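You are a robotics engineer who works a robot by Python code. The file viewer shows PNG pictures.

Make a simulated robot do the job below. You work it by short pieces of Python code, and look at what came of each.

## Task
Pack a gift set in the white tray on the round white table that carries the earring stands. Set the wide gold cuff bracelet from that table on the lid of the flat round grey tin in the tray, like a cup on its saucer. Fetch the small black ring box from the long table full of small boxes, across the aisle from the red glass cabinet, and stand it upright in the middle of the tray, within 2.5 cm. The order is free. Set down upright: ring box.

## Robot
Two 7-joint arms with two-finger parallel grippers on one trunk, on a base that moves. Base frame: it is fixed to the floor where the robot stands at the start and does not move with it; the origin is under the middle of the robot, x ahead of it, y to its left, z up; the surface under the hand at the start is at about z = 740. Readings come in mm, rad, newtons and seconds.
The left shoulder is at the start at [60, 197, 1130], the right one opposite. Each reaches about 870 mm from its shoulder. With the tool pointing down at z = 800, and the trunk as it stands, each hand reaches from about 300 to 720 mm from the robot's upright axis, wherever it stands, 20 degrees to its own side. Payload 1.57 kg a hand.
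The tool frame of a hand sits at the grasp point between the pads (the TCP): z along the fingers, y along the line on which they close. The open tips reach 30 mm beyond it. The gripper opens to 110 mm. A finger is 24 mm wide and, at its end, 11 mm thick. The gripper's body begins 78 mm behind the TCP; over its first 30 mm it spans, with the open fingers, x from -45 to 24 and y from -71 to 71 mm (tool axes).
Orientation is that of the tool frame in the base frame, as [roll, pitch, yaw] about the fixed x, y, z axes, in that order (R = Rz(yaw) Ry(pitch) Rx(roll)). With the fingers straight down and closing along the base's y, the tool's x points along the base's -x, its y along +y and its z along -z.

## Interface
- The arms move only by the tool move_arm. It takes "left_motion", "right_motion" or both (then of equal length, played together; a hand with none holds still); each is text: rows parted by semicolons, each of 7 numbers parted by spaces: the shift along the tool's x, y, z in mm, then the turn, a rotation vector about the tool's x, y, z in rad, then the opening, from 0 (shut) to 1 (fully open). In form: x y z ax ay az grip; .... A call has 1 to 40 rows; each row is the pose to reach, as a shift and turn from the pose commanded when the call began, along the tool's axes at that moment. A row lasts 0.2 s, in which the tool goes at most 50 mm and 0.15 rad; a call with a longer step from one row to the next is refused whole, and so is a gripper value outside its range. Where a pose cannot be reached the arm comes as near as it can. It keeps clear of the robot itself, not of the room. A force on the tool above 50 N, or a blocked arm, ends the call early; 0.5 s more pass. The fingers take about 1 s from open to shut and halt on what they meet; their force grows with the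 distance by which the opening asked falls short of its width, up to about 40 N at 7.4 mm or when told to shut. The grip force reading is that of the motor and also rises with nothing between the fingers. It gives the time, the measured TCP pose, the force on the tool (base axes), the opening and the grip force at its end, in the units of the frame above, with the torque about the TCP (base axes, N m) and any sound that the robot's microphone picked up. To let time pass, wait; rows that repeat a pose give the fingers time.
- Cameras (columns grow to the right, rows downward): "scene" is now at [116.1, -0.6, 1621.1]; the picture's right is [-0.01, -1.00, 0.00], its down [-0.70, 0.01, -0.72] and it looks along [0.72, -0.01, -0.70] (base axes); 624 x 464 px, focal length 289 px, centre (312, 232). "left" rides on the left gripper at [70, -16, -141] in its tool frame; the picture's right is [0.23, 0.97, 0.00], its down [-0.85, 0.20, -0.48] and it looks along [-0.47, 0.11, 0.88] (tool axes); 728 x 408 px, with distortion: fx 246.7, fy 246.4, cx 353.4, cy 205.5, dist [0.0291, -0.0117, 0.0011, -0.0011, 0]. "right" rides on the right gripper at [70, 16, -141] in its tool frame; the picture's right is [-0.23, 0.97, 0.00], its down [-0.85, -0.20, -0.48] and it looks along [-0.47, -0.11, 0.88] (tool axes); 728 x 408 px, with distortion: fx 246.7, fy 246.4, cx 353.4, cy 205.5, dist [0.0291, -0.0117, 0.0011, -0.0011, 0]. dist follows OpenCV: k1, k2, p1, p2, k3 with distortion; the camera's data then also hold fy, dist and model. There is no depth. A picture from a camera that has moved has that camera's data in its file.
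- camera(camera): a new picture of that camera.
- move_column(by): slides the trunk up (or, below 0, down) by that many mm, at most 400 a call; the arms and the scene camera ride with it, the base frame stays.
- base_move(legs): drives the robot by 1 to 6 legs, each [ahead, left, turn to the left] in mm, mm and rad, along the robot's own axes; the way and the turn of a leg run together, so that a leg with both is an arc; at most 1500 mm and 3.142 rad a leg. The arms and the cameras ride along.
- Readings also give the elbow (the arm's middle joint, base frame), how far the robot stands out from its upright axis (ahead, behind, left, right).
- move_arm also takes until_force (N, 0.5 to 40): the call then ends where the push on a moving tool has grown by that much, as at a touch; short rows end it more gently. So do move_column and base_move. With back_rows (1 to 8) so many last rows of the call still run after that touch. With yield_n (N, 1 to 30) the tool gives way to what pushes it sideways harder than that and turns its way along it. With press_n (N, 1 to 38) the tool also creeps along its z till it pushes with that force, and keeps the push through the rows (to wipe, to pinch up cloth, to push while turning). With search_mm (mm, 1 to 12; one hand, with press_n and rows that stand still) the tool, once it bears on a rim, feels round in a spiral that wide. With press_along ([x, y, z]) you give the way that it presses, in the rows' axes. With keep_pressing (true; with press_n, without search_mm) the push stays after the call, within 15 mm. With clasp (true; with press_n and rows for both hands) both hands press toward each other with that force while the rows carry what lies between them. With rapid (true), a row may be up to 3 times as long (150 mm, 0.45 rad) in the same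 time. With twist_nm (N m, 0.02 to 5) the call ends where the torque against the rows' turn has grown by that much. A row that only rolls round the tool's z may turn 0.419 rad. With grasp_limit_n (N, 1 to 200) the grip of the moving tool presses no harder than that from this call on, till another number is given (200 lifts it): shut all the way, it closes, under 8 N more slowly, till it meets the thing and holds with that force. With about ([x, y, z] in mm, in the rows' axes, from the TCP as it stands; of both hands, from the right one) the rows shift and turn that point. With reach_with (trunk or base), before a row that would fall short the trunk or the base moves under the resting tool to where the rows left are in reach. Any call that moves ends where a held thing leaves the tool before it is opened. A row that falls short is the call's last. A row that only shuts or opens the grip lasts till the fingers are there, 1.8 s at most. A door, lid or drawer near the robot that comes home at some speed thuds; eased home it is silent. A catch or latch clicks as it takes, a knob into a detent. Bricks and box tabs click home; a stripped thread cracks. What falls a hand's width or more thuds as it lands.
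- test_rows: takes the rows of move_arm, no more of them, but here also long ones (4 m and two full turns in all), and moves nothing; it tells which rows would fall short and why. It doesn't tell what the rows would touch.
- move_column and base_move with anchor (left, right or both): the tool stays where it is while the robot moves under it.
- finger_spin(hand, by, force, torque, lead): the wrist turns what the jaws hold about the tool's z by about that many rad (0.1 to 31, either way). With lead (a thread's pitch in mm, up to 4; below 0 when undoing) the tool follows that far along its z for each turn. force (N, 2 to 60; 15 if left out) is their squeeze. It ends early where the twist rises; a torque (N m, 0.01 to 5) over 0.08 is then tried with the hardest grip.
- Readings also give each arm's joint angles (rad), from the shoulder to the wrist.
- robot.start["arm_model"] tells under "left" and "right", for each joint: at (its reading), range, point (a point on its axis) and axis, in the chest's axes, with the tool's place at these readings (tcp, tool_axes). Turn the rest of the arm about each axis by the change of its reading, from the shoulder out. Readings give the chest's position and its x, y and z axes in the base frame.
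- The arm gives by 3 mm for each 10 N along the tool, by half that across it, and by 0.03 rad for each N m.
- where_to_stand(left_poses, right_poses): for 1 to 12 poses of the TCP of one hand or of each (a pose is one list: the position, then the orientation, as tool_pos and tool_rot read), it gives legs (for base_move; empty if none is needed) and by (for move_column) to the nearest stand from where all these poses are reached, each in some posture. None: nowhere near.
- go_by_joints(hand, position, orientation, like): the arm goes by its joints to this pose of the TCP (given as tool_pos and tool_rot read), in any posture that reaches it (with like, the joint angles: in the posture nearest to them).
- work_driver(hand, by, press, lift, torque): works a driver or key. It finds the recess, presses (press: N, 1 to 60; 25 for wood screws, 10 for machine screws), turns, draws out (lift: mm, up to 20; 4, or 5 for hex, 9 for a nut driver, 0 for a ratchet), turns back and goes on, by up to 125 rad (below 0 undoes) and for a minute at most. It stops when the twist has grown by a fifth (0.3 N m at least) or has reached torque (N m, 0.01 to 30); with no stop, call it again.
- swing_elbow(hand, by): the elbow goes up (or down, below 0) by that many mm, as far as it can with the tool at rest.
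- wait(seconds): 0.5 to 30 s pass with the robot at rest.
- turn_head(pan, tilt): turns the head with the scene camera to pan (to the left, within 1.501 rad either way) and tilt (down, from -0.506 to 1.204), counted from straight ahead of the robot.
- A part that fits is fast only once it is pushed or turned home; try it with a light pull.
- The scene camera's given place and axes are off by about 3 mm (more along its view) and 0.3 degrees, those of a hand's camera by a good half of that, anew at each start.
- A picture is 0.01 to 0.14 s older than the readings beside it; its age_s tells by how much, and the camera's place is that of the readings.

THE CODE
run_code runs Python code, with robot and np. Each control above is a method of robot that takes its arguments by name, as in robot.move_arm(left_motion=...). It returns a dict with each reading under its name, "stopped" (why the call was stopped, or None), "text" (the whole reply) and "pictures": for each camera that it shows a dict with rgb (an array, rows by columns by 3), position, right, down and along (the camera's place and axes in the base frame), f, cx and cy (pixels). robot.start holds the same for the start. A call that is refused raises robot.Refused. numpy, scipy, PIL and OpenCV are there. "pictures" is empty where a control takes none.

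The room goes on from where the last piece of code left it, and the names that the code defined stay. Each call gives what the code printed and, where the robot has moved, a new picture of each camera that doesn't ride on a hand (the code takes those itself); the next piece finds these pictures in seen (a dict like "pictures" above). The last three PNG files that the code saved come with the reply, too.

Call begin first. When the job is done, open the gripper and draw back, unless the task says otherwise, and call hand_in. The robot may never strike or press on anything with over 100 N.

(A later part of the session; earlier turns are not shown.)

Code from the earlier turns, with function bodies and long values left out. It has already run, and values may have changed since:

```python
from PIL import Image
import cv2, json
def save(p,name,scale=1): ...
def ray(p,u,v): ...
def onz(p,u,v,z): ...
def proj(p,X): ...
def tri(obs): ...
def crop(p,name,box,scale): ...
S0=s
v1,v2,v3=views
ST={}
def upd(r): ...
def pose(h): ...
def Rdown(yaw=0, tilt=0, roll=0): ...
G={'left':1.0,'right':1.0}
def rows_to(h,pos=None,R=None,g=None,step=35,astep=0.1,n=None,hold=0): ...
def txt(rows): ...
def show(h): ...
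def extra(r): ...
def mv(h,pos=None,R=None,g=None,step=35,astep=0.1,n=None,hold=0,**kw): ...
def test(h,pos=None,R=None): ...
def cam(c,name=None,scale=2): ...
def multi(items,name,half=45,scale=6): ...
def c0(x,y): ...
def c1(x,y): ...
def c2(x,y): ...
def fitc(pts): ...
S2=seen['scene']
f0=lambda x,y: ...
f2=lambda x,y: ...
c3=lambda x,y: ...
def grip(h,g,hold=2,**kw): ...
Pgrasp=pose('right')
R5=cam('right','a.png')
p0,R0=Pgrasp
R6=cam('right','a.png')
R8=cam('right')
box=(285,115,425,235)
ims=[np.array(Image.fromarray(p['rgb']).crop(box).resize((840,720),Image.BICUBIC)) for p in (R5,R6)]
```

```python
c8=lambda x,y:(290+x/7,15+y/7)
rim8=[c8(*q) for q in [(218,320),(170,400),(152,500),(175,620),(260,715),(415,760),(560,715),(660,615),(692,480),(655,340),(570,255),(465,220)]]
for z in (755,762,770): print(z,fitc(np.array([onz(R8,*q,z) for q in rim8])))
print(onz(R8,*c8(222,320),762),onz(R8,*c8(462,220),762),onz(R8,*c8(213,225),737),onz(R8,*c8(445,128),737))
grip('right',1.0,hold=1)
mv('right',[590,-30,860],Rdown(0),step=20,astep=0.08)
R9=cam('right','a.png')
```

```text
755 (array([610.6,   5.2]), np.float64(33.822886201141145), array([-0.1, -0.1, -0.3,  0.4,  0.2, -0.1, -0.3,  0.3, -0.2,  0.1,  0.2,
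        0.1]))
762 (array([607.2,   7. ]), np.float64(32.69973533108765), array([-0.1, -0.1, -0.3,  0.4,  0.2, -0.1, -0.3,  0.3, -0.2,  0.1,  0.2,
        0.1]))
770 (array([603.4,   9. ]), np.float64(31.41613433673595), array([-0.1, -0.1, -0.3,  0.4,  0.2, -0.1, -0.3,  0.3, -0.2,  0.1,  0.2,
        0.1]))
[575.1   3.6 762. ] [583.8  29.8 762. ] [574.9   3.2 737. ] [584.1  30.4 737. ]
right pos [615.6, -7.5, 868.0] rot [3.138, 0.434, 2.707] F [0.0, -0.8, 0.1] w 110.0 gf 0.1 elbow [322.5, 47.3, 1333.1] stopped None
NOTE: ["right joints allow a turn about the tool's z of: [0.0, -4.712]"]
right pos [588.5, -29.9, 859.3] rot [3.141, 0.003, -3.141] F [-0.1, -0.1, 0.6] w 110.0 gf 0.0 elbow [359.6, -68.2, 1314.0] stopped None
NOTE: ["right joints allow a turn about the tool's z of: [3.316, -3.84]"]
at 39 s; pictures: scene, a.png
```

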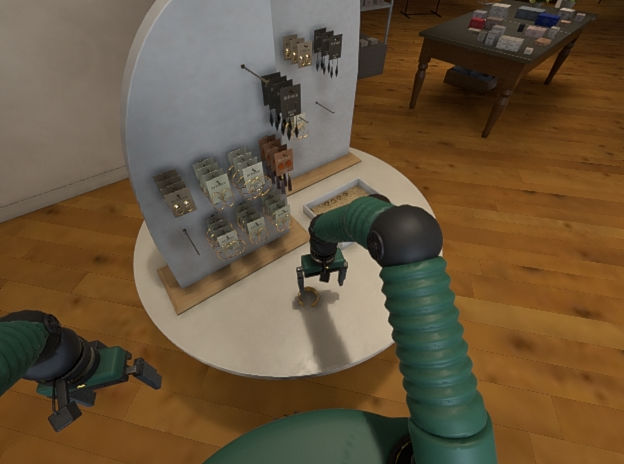

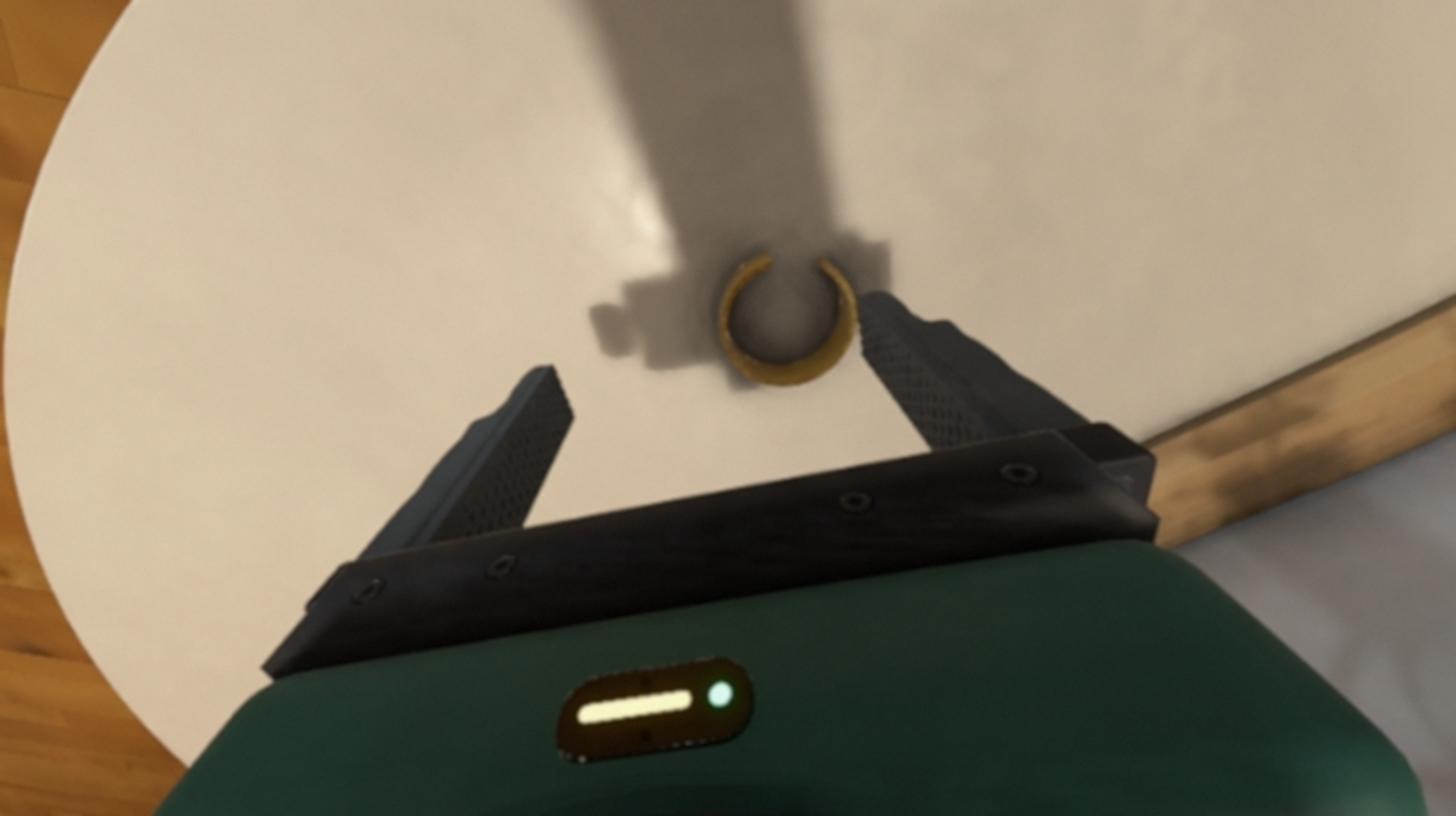

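```python
rim9=[(u/2,v/2) for u,v in [(771,265),(740,280),(723,310),(726,348),(750,376),(785,384),(825,372),(850,345),(856,312),(843,280),(823,263)]]
print(fitc(np.array([onz(R9,*q,762) for q in rim9])))
Rg=Rdown(np.radians(-20))
mv('right',[607,7,815],Rg,step=20,astep=0.08)
R10=cam('right','a.png')
print(proj(R10,[[607,7,762]])*2)
mv('right',[607,7,778],Rg,g=0.85,step=10,until_force=4)
R11=cam('right','b.png')
```

```text
(array([608.8,   7.3]), np.float64(33.21708593132606), array([-1.6,  0.6,  0.7,  0.1, -0.1, -0.7, -0.1,  0.6,  0.2, -0.1,  0.3]))
right pos [608.3, 6.4, 814.2] rot [3.141, -0.006, 2.793] F [-0.1, -0.3, 0.5] w 110.0 gf 0.1 elbow [383.2, -34.7, 1272.8] stopped None
NOTE: ["right joints allow a turn about the tool's z of: [2.618, -4.189]"]
[[708.7 340.1]]
right pos [606.5, 7.6, 779.7] rot [-3.139, 0.003, 2.793] F [0.8, 0.6, 0.0] w 95.2 gf 0.0 elbow [394.5, -27.5, 1252.5] stopped None
NOTE: ["right joints allow a turn about the tool's z of: [2.618, -4.189]"]
at 42 s; pictures: scene, a.png, b.png
```

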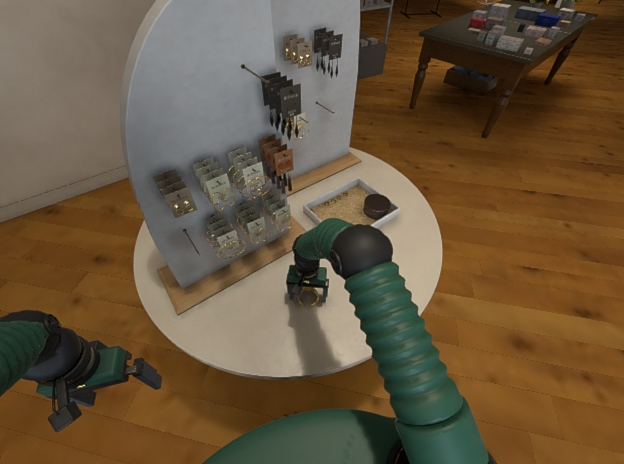

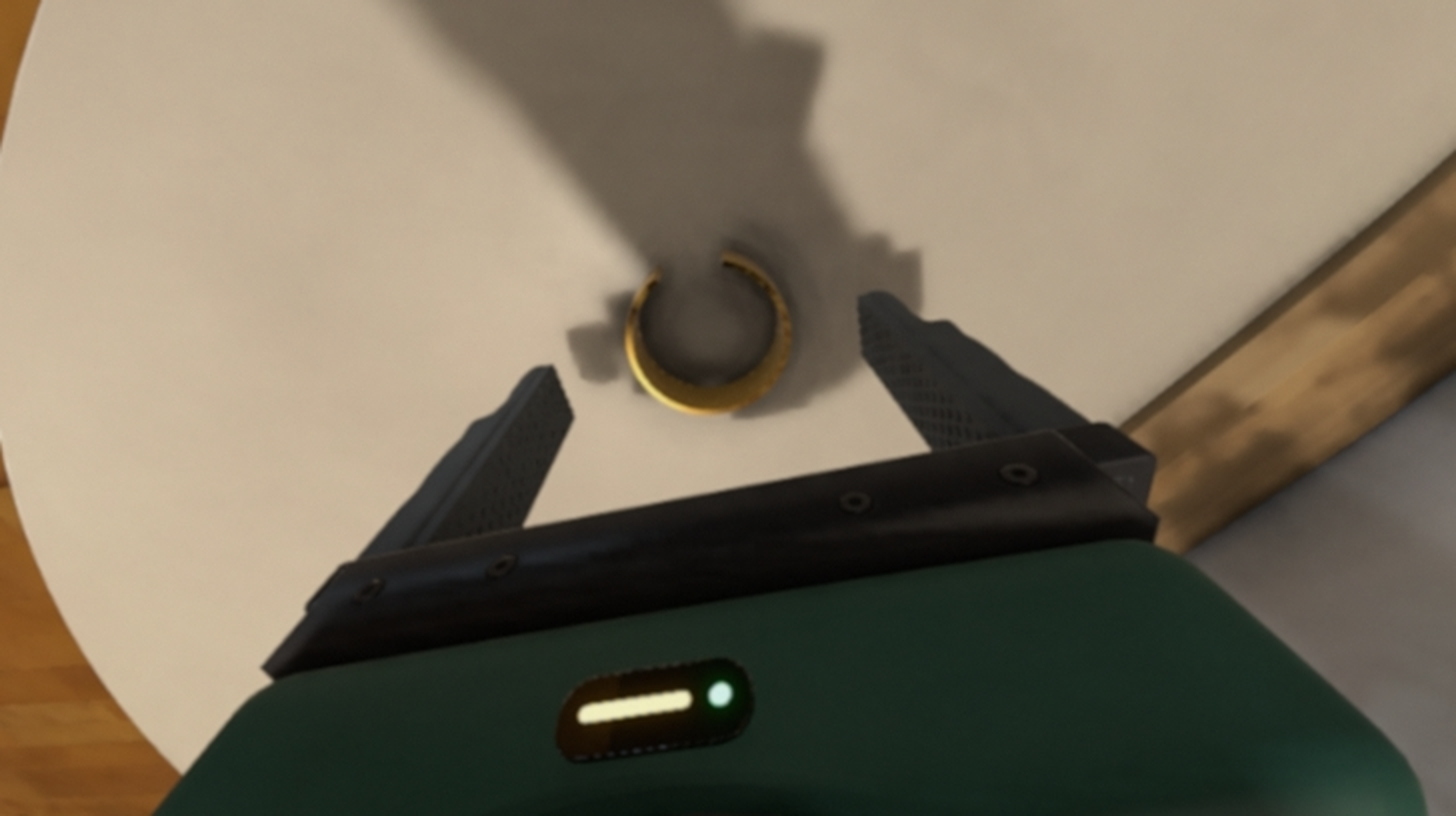

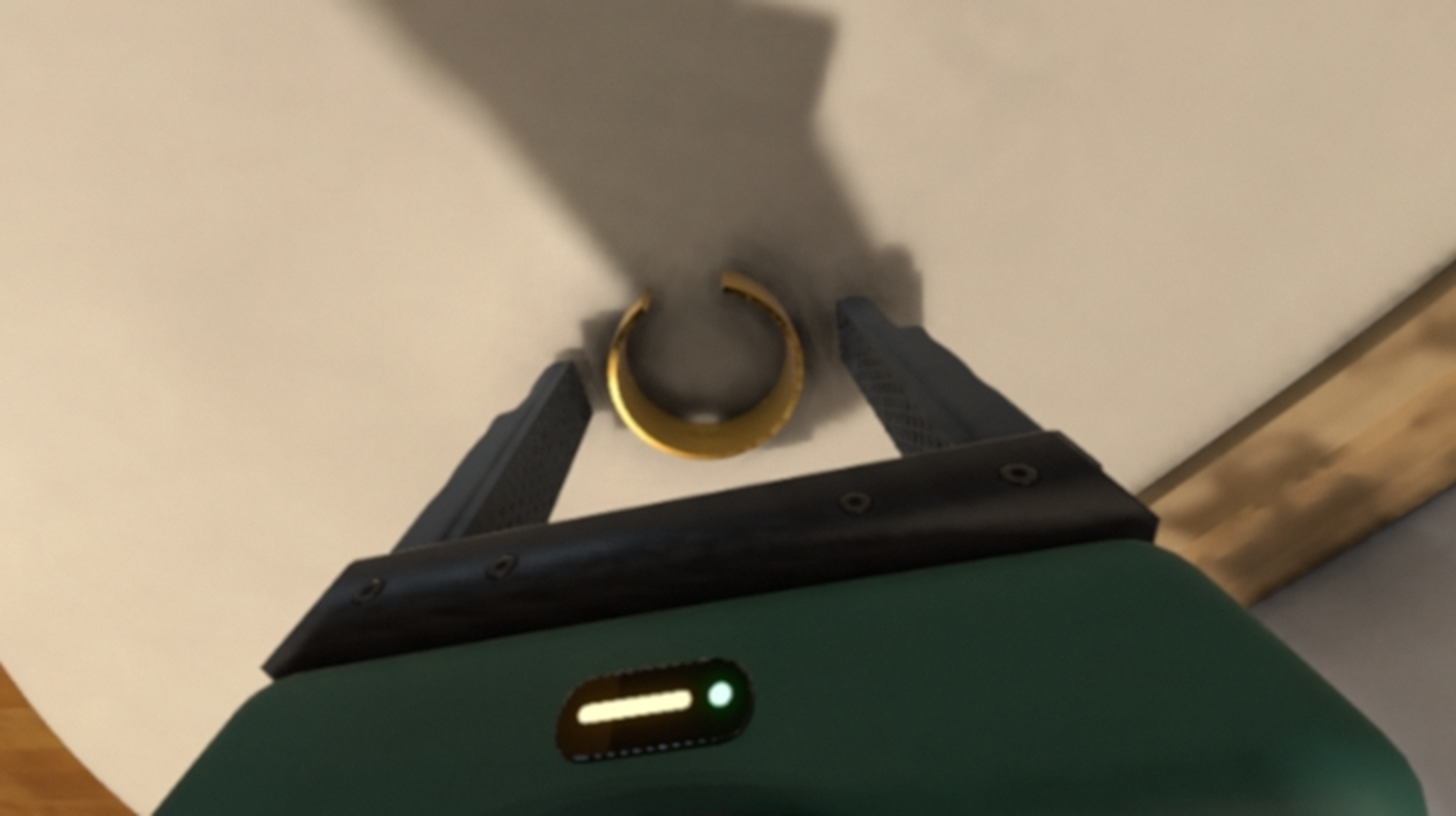

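```python
rim11=[(u/2,v/2) for u,v in [(645,303),(620,332),(611,375),(622,415),(660,447),(705,458),(755,447),(790,412),(801,370),(790,328),(760,297),(725,286)]]
print(fitc(np.array([onz(R11,*q,762) for q in rim11])))
mv('right',[607,6.5,760],Rg,step=2,until_force=3)
ztouch=ST['right_tool_pos'][2]
```

```text
(array([608.3,   6.8]), np.float64(33.488671534448216), array([ 0. , -0. , -0.3,  0.4, -0.2, -0.1,  0.4, -0.2, -0.3,  0.1,  0.5,
       -0.3]))
right pos [607.7, 6.0, 770.6] rot [-3.14, 0.002, 2.793] F [0.4, 0.3, 0.9] w 94.2 gf 0.1 elbow [395.5, -28.7, 1245.3] stopped stopped in row 7 (right hand): the force on the tool changed by as much as was asked; the commanded pose now lies on the row's line, as far along as the tool got
NOTE: ["right joints allow a turn about the tool's z of: [2.618, -4.189]", "stopped in row 7 (right hand): the force on the tool changed by as much as was asked; the commanded pose now lies on the row's line, as far along as the tool got"]
at 44 s; pictures: scene
```

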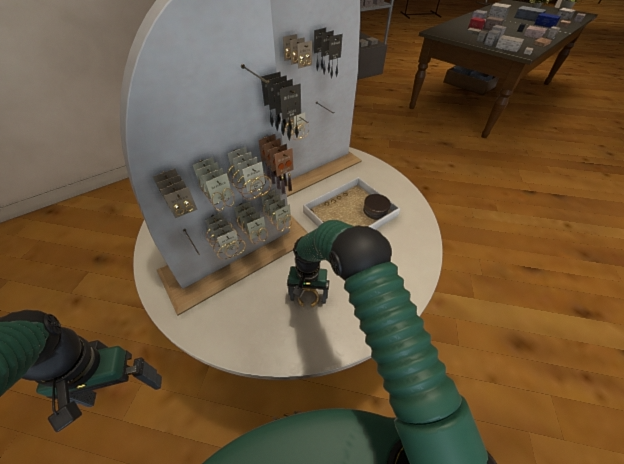

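```python
mv('right',[607.5,6.5,773],Rg,step=2)
grip('right',0.0,grasp_limit_n=25)
Pgrasp=pose('right')
Ra=cam('right')
p0=Pgrasp[0]
mv('right',p0+[0,0,12],None,step=4)
upd(robot.wait(seconds=3)); show('right'); print(ST['right_mean force'])
Rb=cam('right')
r=mv('right',p0+[-40,-20,12],None,step=15)
if not r['stopped']: r=mv('right',p0+[0,0,12],None,step=20)
Rc=cam('right','b.png')
box=(285,125,425,245)
ims=[np.array(Image.fromarray(p['rgb']).crop(box).resize((560,480),Image.BICUBIC)) for p in (Ra,Rb,Rc)]
Image.fromarray(np.hstack(ims)).save('a.png')
```

```text
right pos [605.3, 8.1, 771.8] rot [3.137, -0.001, 2.793] F [-0.3, 0.2, 0.8] w 94.2 gf 0.1 elbow [398.2, -29.3, 1248.7] stopped None
NOTE: ["right joints allow a turn about the tool's z of: [2.618, -4.189]"]
right pos [607.6, 8.4, 772.4] rot [3.14, -0.003, 2.791] F [0.4, -0.5, -0.4] w 66.9 gf 23.4 elbow [397.5, -30.8, 1246.6] stopped None
NOTE: ["right joints allow a turn about the tool's z of: [2.618, -4.189]"]
right pos [606.1, 8.1, 785.1] rot [3.14, -0.003, 2.791] F [0.1, -0.5, -1.0] w 66.9 gf 22.6 elbow [392.7, -29.0, 1254.6] stopped None
NOTE: ["right joints allow a turn about the tool's z of: [2.618, -4.189]"]
right pos [606.3, 8.4, 785.2] rot [3.14, -0.003, 2.791] F [-0.2, -1.1, -0.8] w 66.9 gf 22.6 elbow [392.7, -29.0, 1254.6] stopped None
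[-0.05, -0.18, -0.39]
right pos [567.7, -11.4, 783.5] rot [3.14, -0.003, 2.791] F [0.5, 0.1, -1.3] w 66.9 gf 23.3 elbow [383.6, -41.7, 1280.8] stopped None
NOTE: ["right joints allow a turn about the tool's z of: [2.618, -4.189]"]
right pos [607.0, 7.7, 783.7] rot [3.14, -0.003, 2.791] F [1.1, 0.5, -1.0] w 66.9 gf 22.7 elbow [396.0, -29.7, 1253.9] stopped None
NOTE: ["right joints allow a turn about the tool's z of: [2.618, -4.189]"]
at 53 s; pictures: scene, b.png, a.png
```

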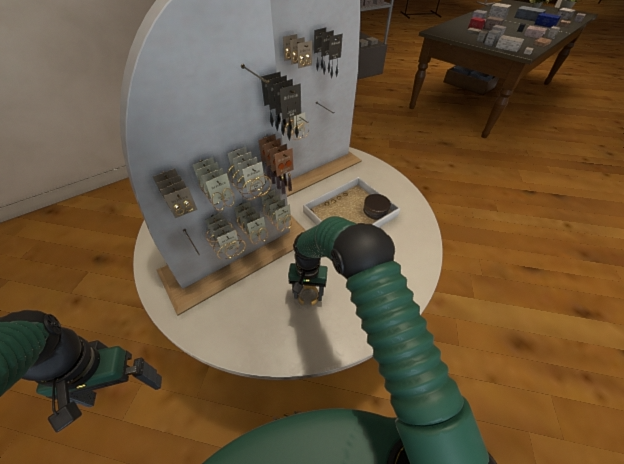

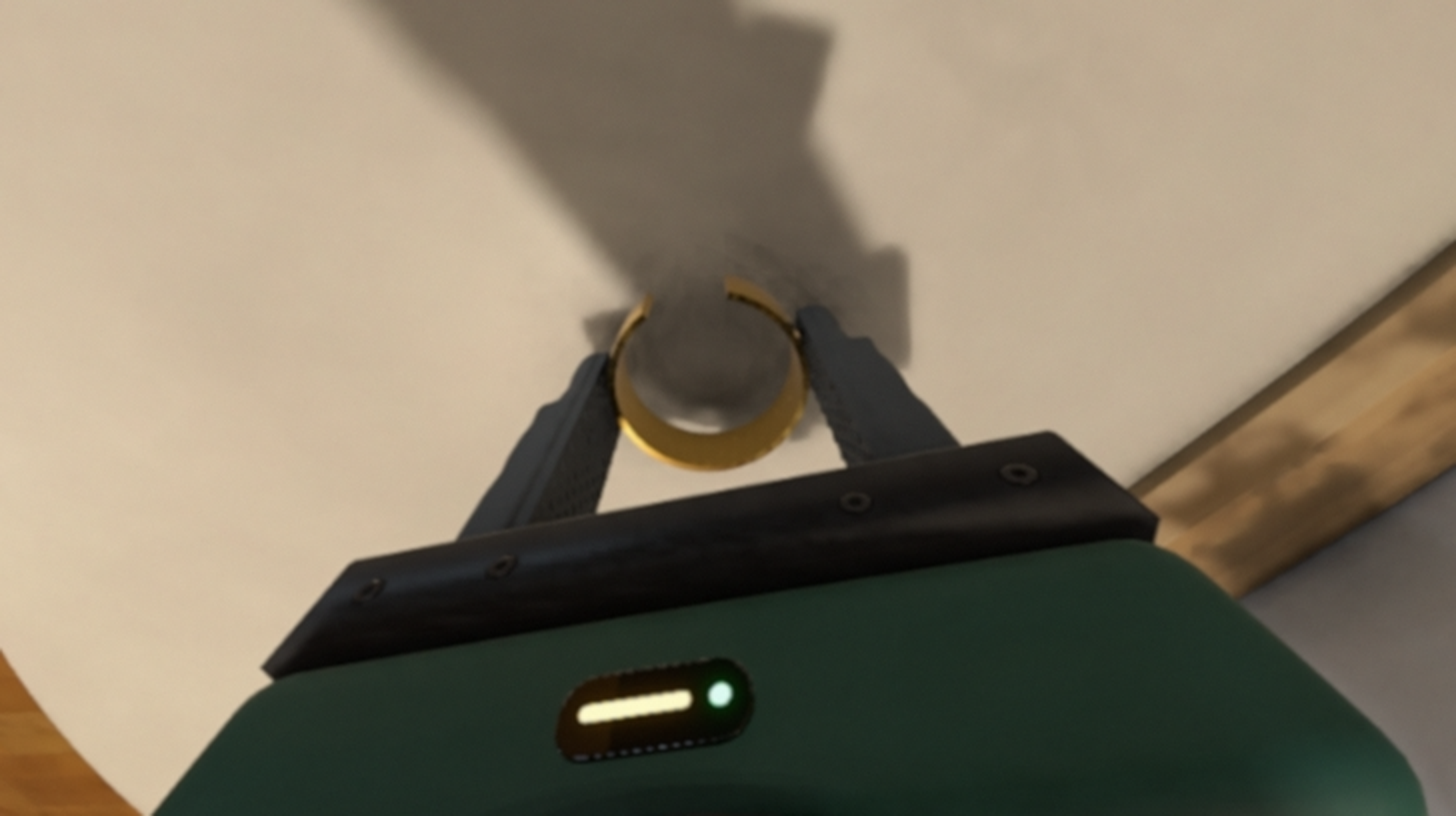

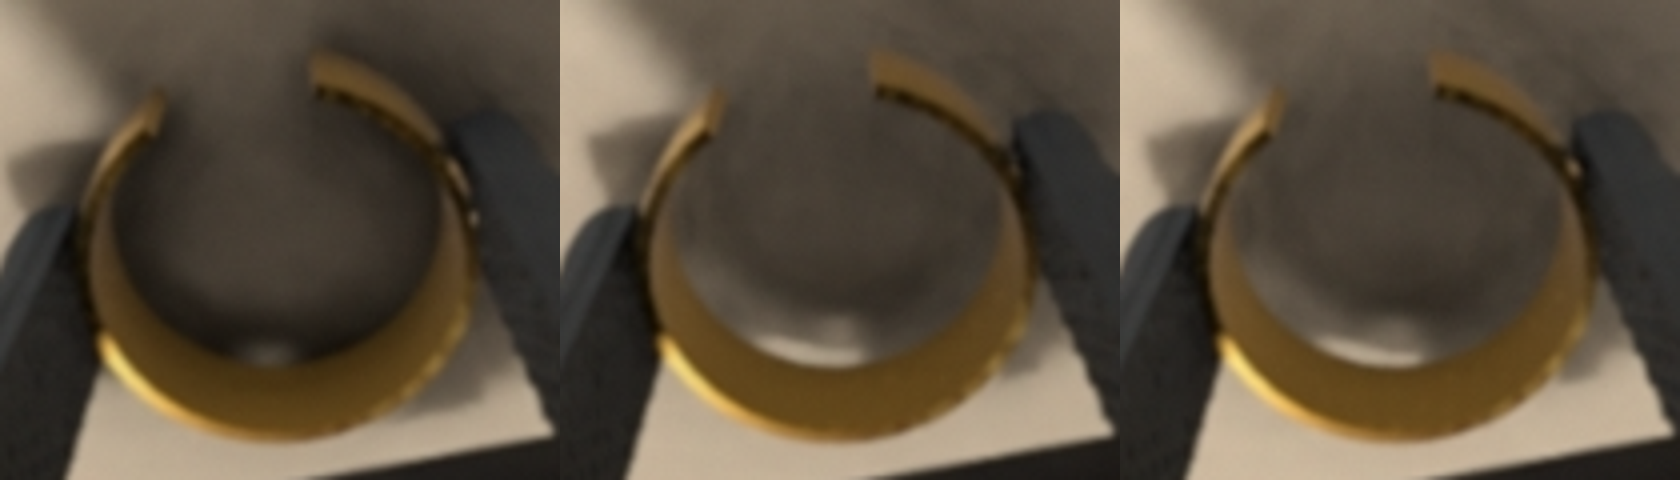

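```python
r=mv('right',[545,-30,800],None,step=10)
if not r['stopped']:
    def base(legs,**kw):
        r=upd(robot.base_move(legs=legs,**kw)); print('base',ST['robot x, y, heading'],ST['stopped']); extra(r); return r
    phi=0.35
    r=base([[-135*phi,-945*phi,phi]])
    show('right')
    c=np.array([995,-3.]); b=np.array(ST['robot x, y, heading']); print(np.linalg.norm(b[:2]-c))
    Rd=cam('right','a.png')
```

```text
right pos [544.9, -29.6, 801.7] rot [3.138, -0.002, 2.791] F [1.3, 0.5, -0.5] w 66.9 gf 22.7 elbow [367.3, -53.0, 1304.9] stopped None
NOTE: ["right joints allow a turn about the tool's z of: [2.793, -4.189]"]
base [61.7, -202.8, 0.355] None
right pos [580.4, -176.7, 802.4] rot [-3.138, -0.001, -3.138] F [0.3, -0.1, -0.4] w 66.9 gf 23.1 elbow [422.9, -259.3, 1304.6] stopped None
954.4469236159756
at 57 s; pictures: scene, a.png
```

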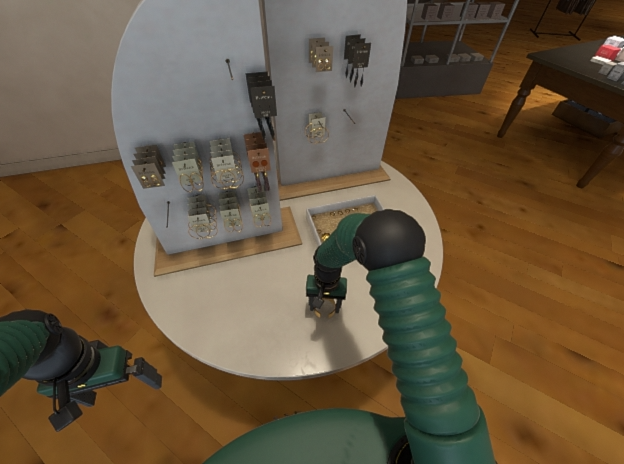

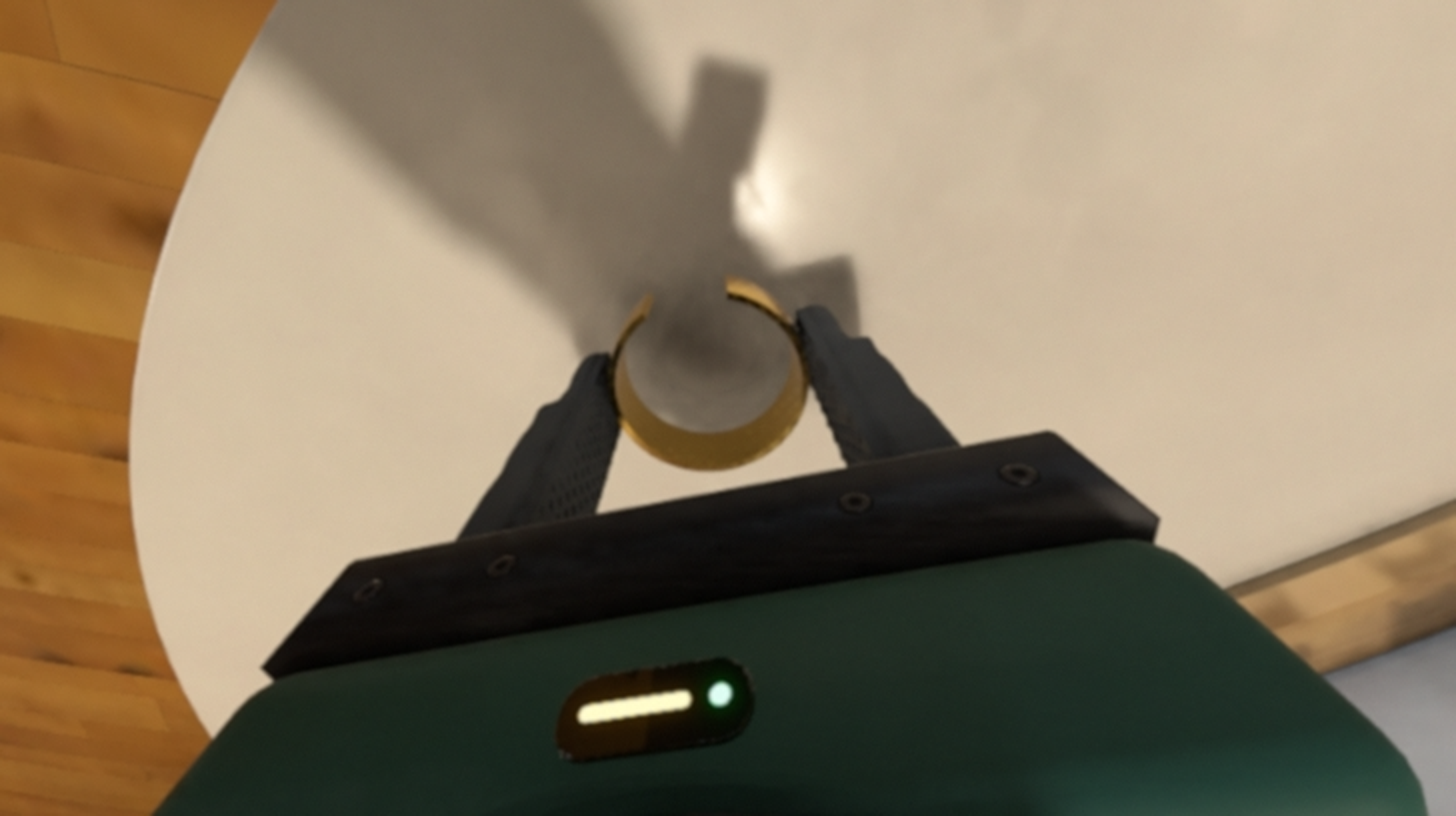

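```python
phi=0.5
r=base([[-135*phi,-945*phi,phi]])
show('right')
S3=cam('scene','a.png')
Rd=cam('right','b.png')
```

```text
base [269.3, -623.0, 0.849] None
right pos [721.5, -361.2, 799.7] rot [3.134, -0.005, -2.644] F [0.1, -0.1, 0.2] w 66.9 gf 22.5 elbow [617.9, -502.8, 1303.1] stopped None
at 61 s; pictures: scene, a.png, b.png
```

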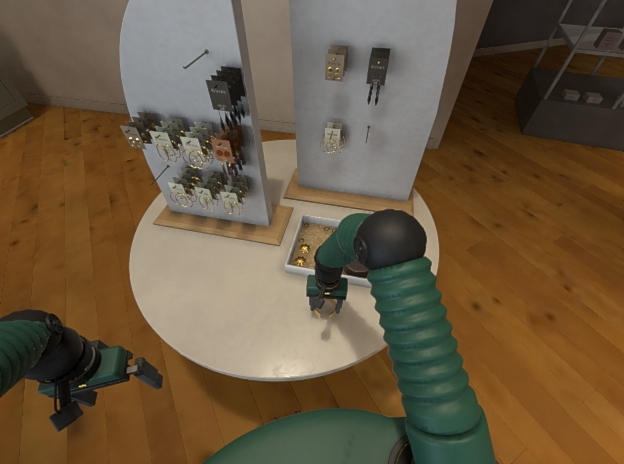

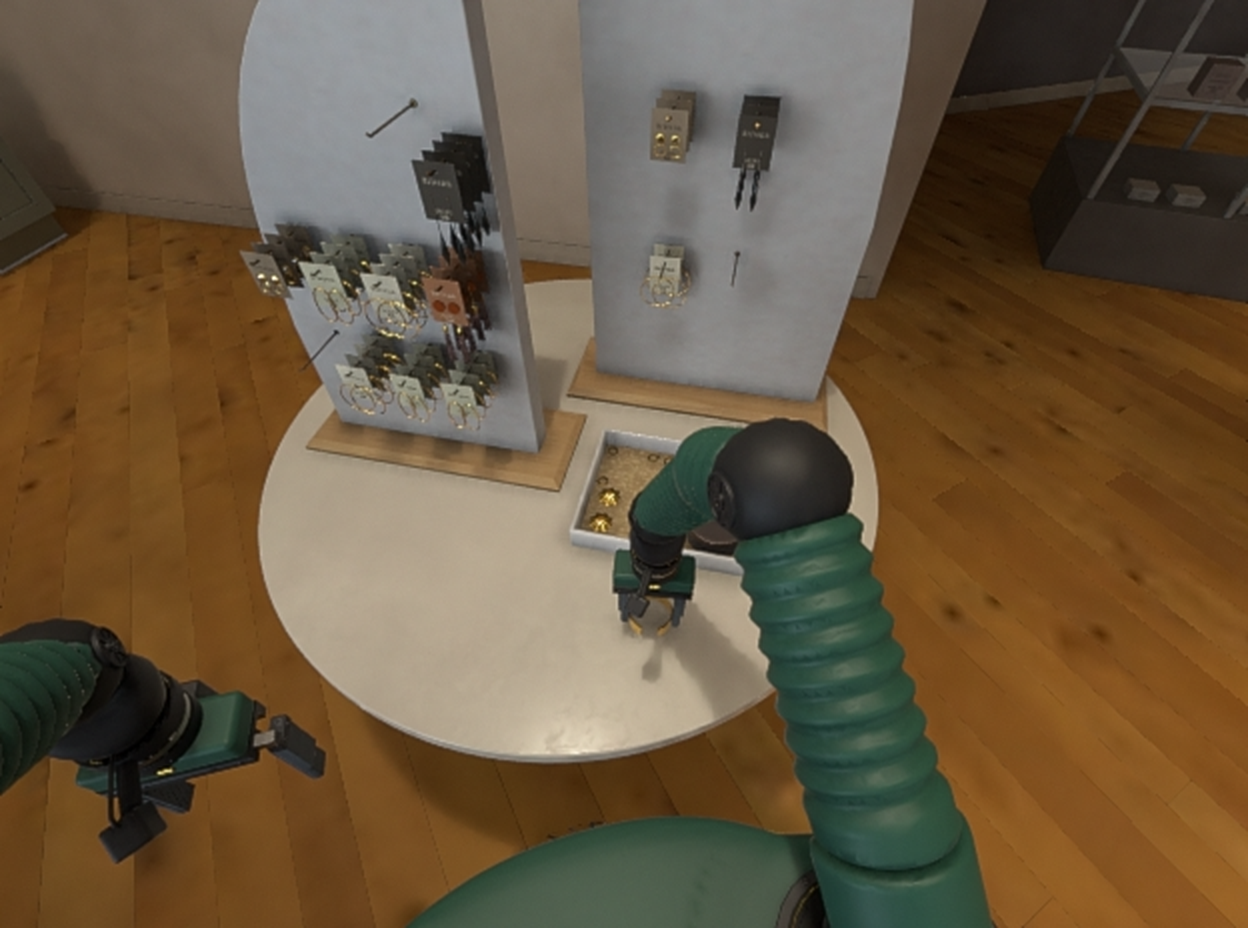

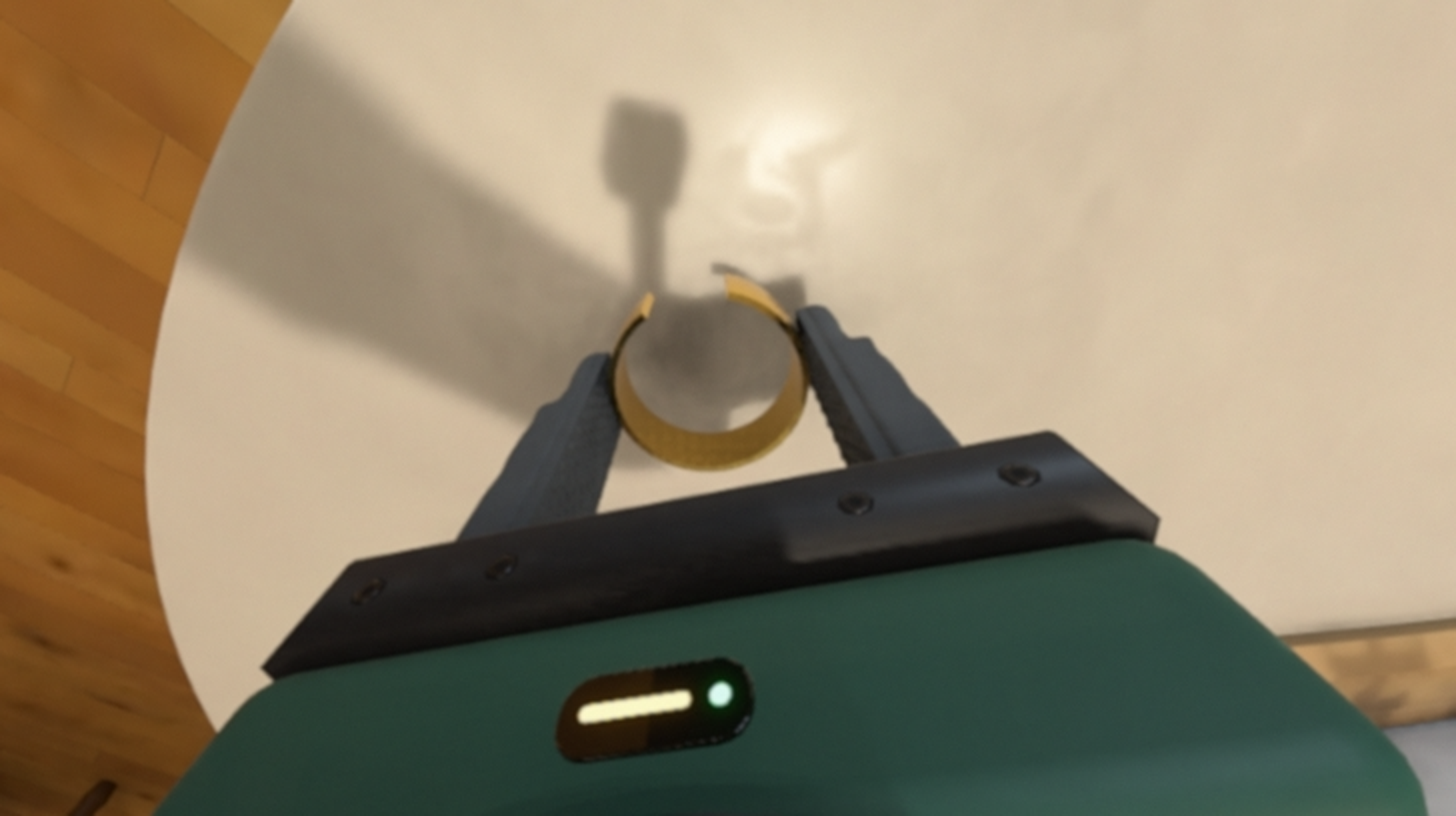

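```python
print(tri([(S0,399,236),(S2,377,202.5),(v1,234,334.5)]))
p0,R0=pose('right')
r=mv('right',[p0[0],p0[1],885],None,step=8)
if not r['stopped']:
    phi=0.55
    r=base([[-135*phi,-945*phi,phi]])
    show('right')
S4=cam('scene')
Rd=cam('right','b.png')
```

```text
(array([ 975.8, -379.3,  763. ]), [2.9, 1.7, 1.1])
right pos [718.7, -358.5, 885.9] rot [3.14, -0.003, -2.643] F [0.0, -0.3, -1.0] w 66.9 gf 23.4 elbow [592.0, -538.2, 1354.7] stopped None
NOTE: ["right joints allow a turn about the tool's z of: [2.618, -4.189]"]
base [699.5, -916.8, 1.372] None
right pos [954.3, -463.5, 885.8] rot [3.137, -0.005, -2.119] F [0.1, -0.2, -0.2] w 66.9 gf 22.8 elbow [939.8, -682.9, 1354.1] stopped None
at 67 s; pictures: scene, b.png
```

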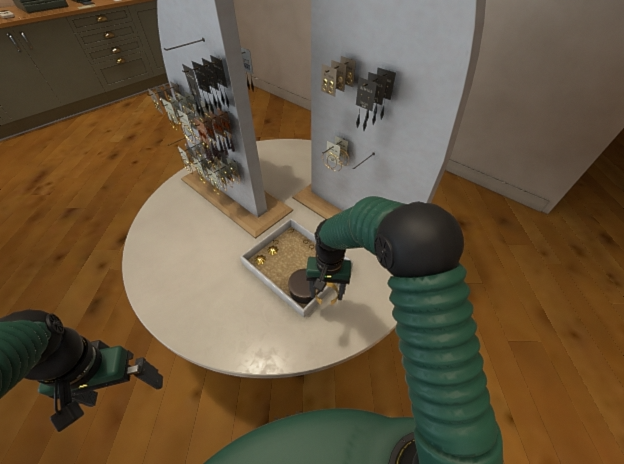

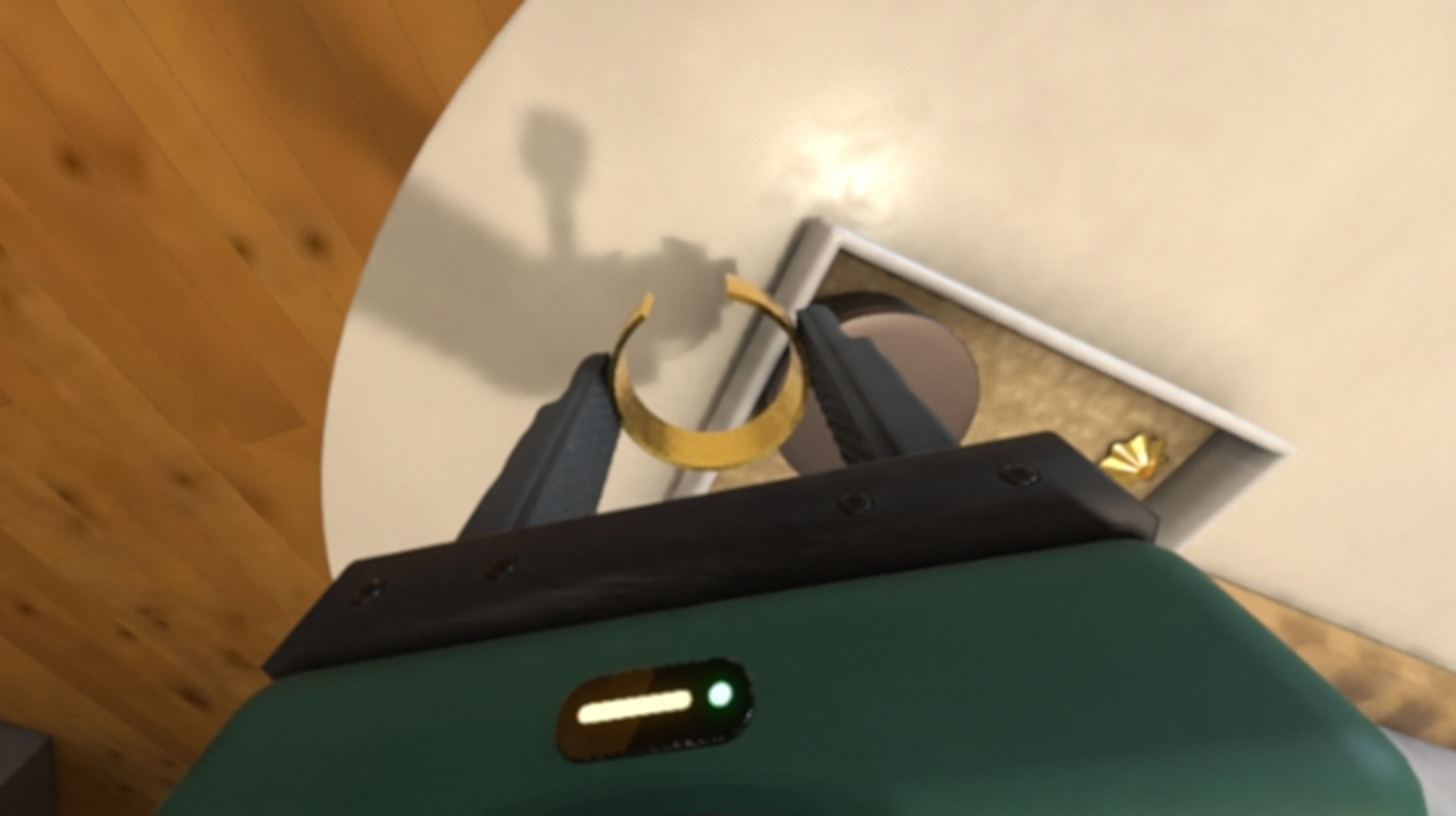

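```python
Ra0=Rd
Ry=Rdown(np.radians(58.6))
test('right',[975,-290,900],Ry)
r=mv('right',[975,-290,900],Ry,step=12)
T1=cam('right','a.png')
if not r['stopped']: r=mv('right',[890,-300,900],Ry,step=12)
T2=cam('right','b.png')
```

```text
every row is in reach
right pos [975.4, -289.4, 900.5] rot [3.141, 0.002, -2.118] F [0.4, -0.7, 0.0] w 66.9 gf 23.1 elbow [941.7, -598.5, 1207.4] stopped None
NOTE: ["right joints allow a turn about the tool's z of: [2.793, -3.665]"]
right pos [888.7, -301.1, 900.2] rot [3.141, 0.002, -2.118] F [0.3, -0.7, -0.9] w 66.9 gf 22.5 elbow [898.5, -603.9, 1235.5] stopped None
NOTE: ["right joints allow a turn about the tool's z of: [2.618, -3.84]"]
at 73 s; pictures: scene, a.png, b.png
```

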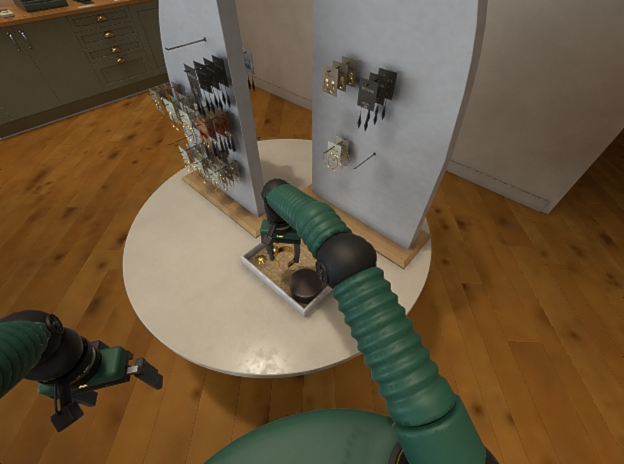

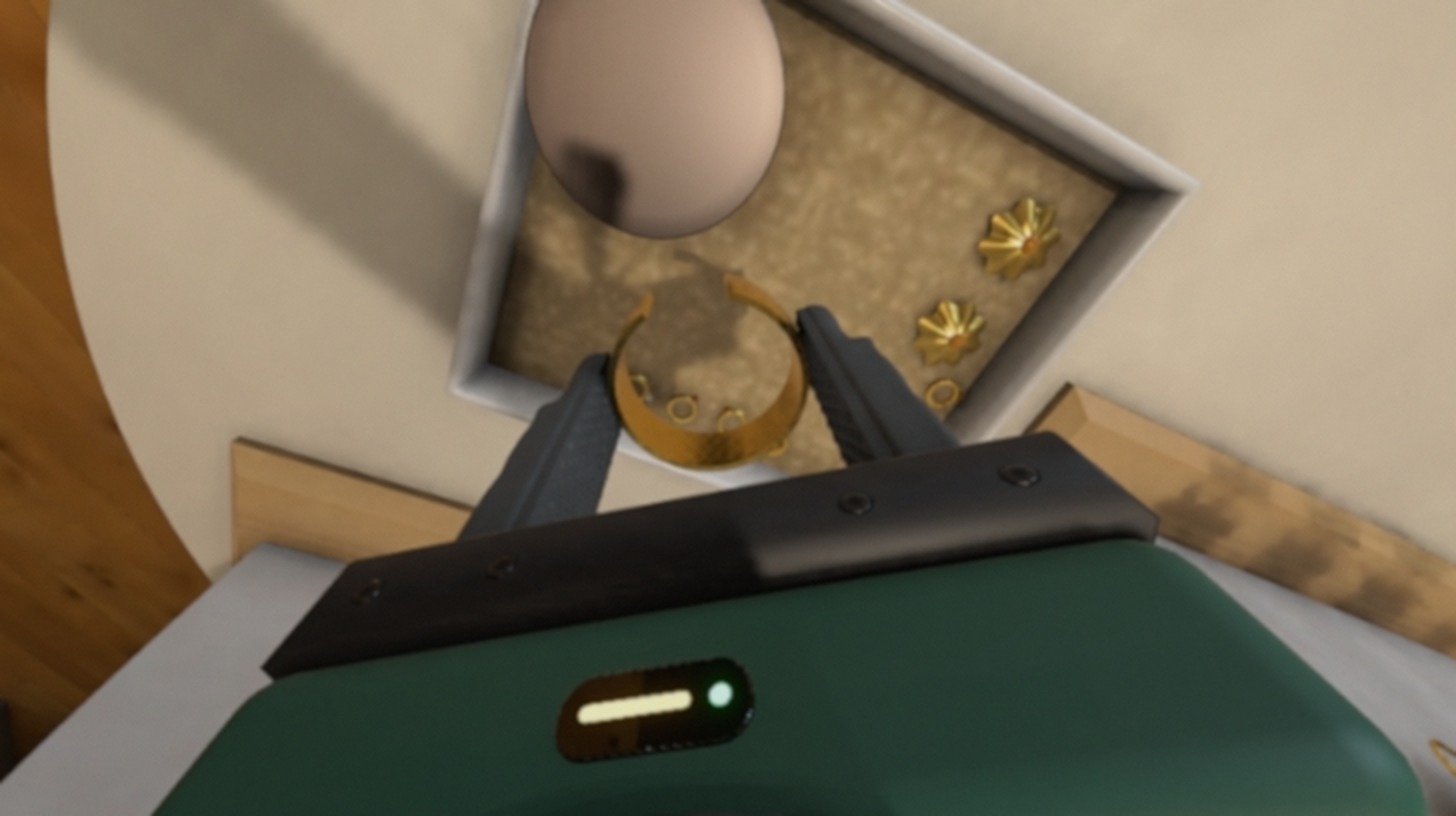

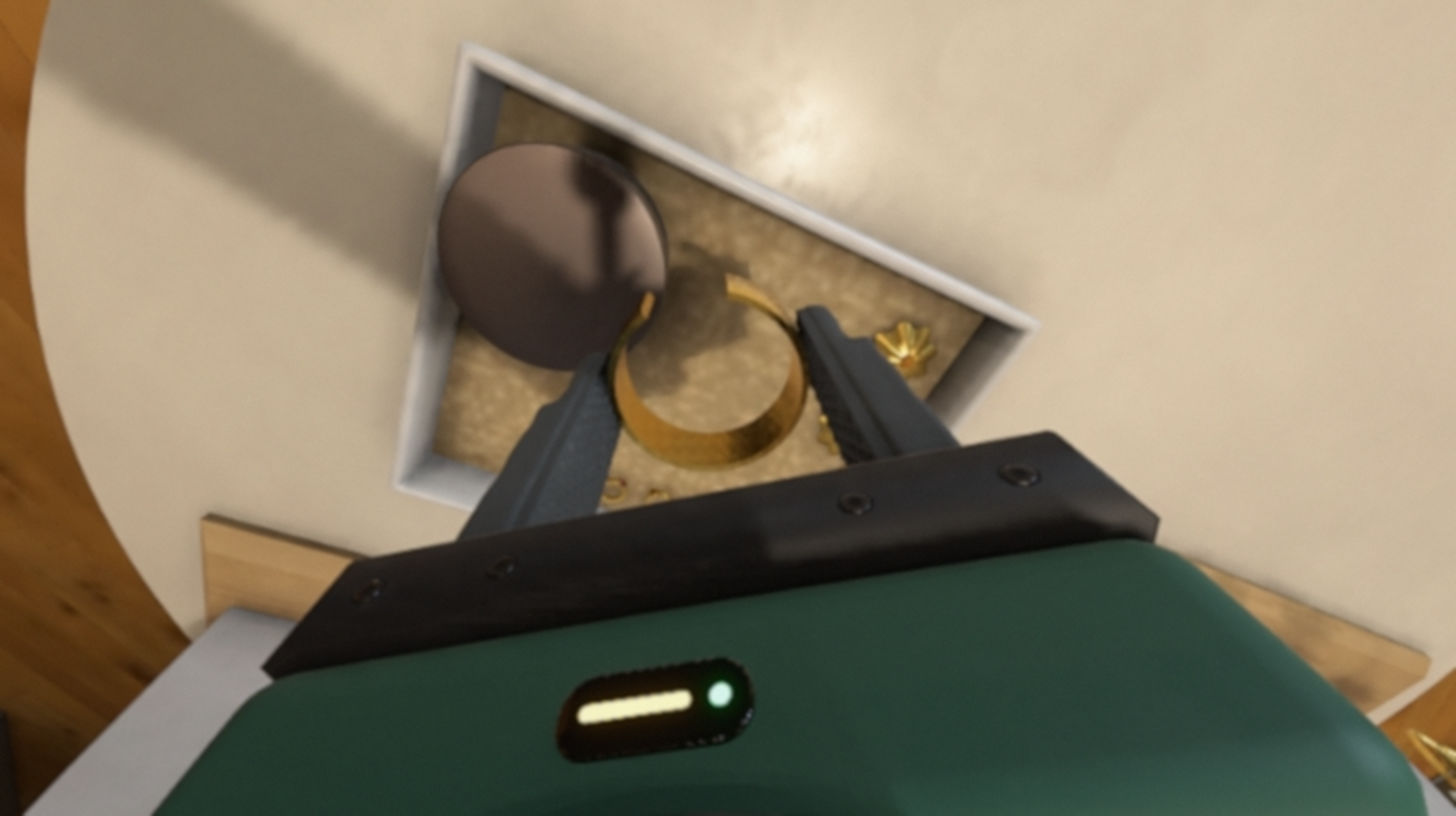

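```python
h=lambda L:[(u/2,v/2) for u,v in L]
lidT1=h([(540,2),(527,50),(527,100),(543,155),(575,200),(615,229),(660,239),(705,231),(748,198),(775,150),(785,95),(778,40),(762,2)])
lidT2=h([(540,143),(490,152),(452,185),(439,235),(447,285),(478,332),(520,360),(565,371),(663,260),(655,215),(625,177),(585,152)])
lidT0=h([(842,324),(880,313),(920,318),(955,336),(975,365),(979,395),(970,425),(782,455),(800,474)])
from scipy.optimize import least_squares
def res(x):
    out=[]
    for p,L in((T1,lidT1),(T2,lidT2),(Ra0,lidT0)):
        for q in L: out.append(np.linalg.norm(onz(p,*q,x[2])[:2]-x[:2])-x[3])
    return out
s=least_squares(res,[950,-370,790,50]); print(s.x,np.array(s.fun))
tin=s.x
cA=tri([(T2,463/2,41/2),(Ra0,835/2,222/2)]);print('near-right',cA)
cB=tri([(T1,1200/2,184/2),(T2,1041/2,324/2),(Ra0,1297/2,449/2)]);print('near-left',cB)
cC=tri([(T1,448/2,391/2),(T2,393/2,488/2)]);print('far-right',cC)
print('floor corners',tri([(T1,1117/2,192/2),(T2,986/2,316/2),(Ra0,1217/2,430/2)]),tri([(T1,488/2,361/2),(T2,432/2,452/2)]))
```

```text
[ 929.7 -365.7  799.3   53.2] [ 0.1 -0.4 -0.5 -0.3 -0.5 -0.  -0.2  0.3 -0.  -0.1  0.1  0.3  0.3 -0.9
 -0.4  0.3 -0.1  0.7  1.1  0.6  0.6 -1.4  1.2  0.6 -0.2  0.2  0.8 -0.2
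 -0.  -0.  -0.1 -0.7 -0.3 -0.9]
near-right (array([ 886.4, -450.2,  782.8]), [1.5, 1.5])
near-left (array([ 772.7, -166.9,  785. ]), [0.3, 1.1, 0.8])
far-right (array([1113.4, -354.4,  790.8]), [0.7, 0.7])
floor corners (array([ 785.5, -170.1,  751.1]), [0.8, 0.9, 0.4]) (array([1103.1, -350.9,  757.9]), [0.1, 0.1])
at 73 s; pictures: none, as the robot has not moved
```

```python
r=mv('right',[929.2,-366.7,890],Ry,step=12)
if not r['stopped']: r=mv('right',[929.2,-366.7,851],Ry,step=8,until_force=3)
T3=cam('right','a.png')
def overlay(p,name,curves,box=None,scale=4):
    im=Image.fromarray(p['rgb']); 
    if box is None: box=(0,0,im.width,im.height)
    im=im.crop(box); im=np.array(im.resize((im.width*scale,im.height*scale),Image.BICUBIC))
    for X,col in curves:
        for u,v in proj(p,X):
            cv2.circle(im,(int(round((u-box[0])*scale)),int(round((v-box[1])*scale))),2,col,-1)
    Image.fromarray(im).save(name)
def circ(c,r,z,n=48): a=np.linspace(0,2*np.pi,n,endpoint=False); return np.c_[c[0]+r*np.cos(a),c[1]+r*np.sin(a),np.full(n,z)]
p0,_=pose('right')
overlay(T3,'b.png',[(circ(tin[:2],tin[3],tin[2]),(0,255,0)),(circ(p0[:2],33.3,p0[2]-10),(255,0,0))],(255,85,455,265),5)
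```

```text
right pos [929.0, -367.5, 888.8] rot [-3.132, -0.006, -2.117] F [0.4, 0.6, -0.6] w 66.9 gf 23.0 elbow [919.9, -635.1, 1298.8] stopped None
NOTE: ["right joints allow a turn about the tool's z of: [2.793, -4.014]"]
right pos [929.0, -366.5, 852.8] rot [-3.141, 0.001, -2.117] F [-0.3, -0.1, -0.2] w 66.9 gf 23.2 elbow [919.8, -623.4, 1276.5] stopped None
NOTE: ["right joints allow a turn about the tool's z of: [2.793, -4.014]"]
at 77 s; pictures: scene, a.png, b.png
```

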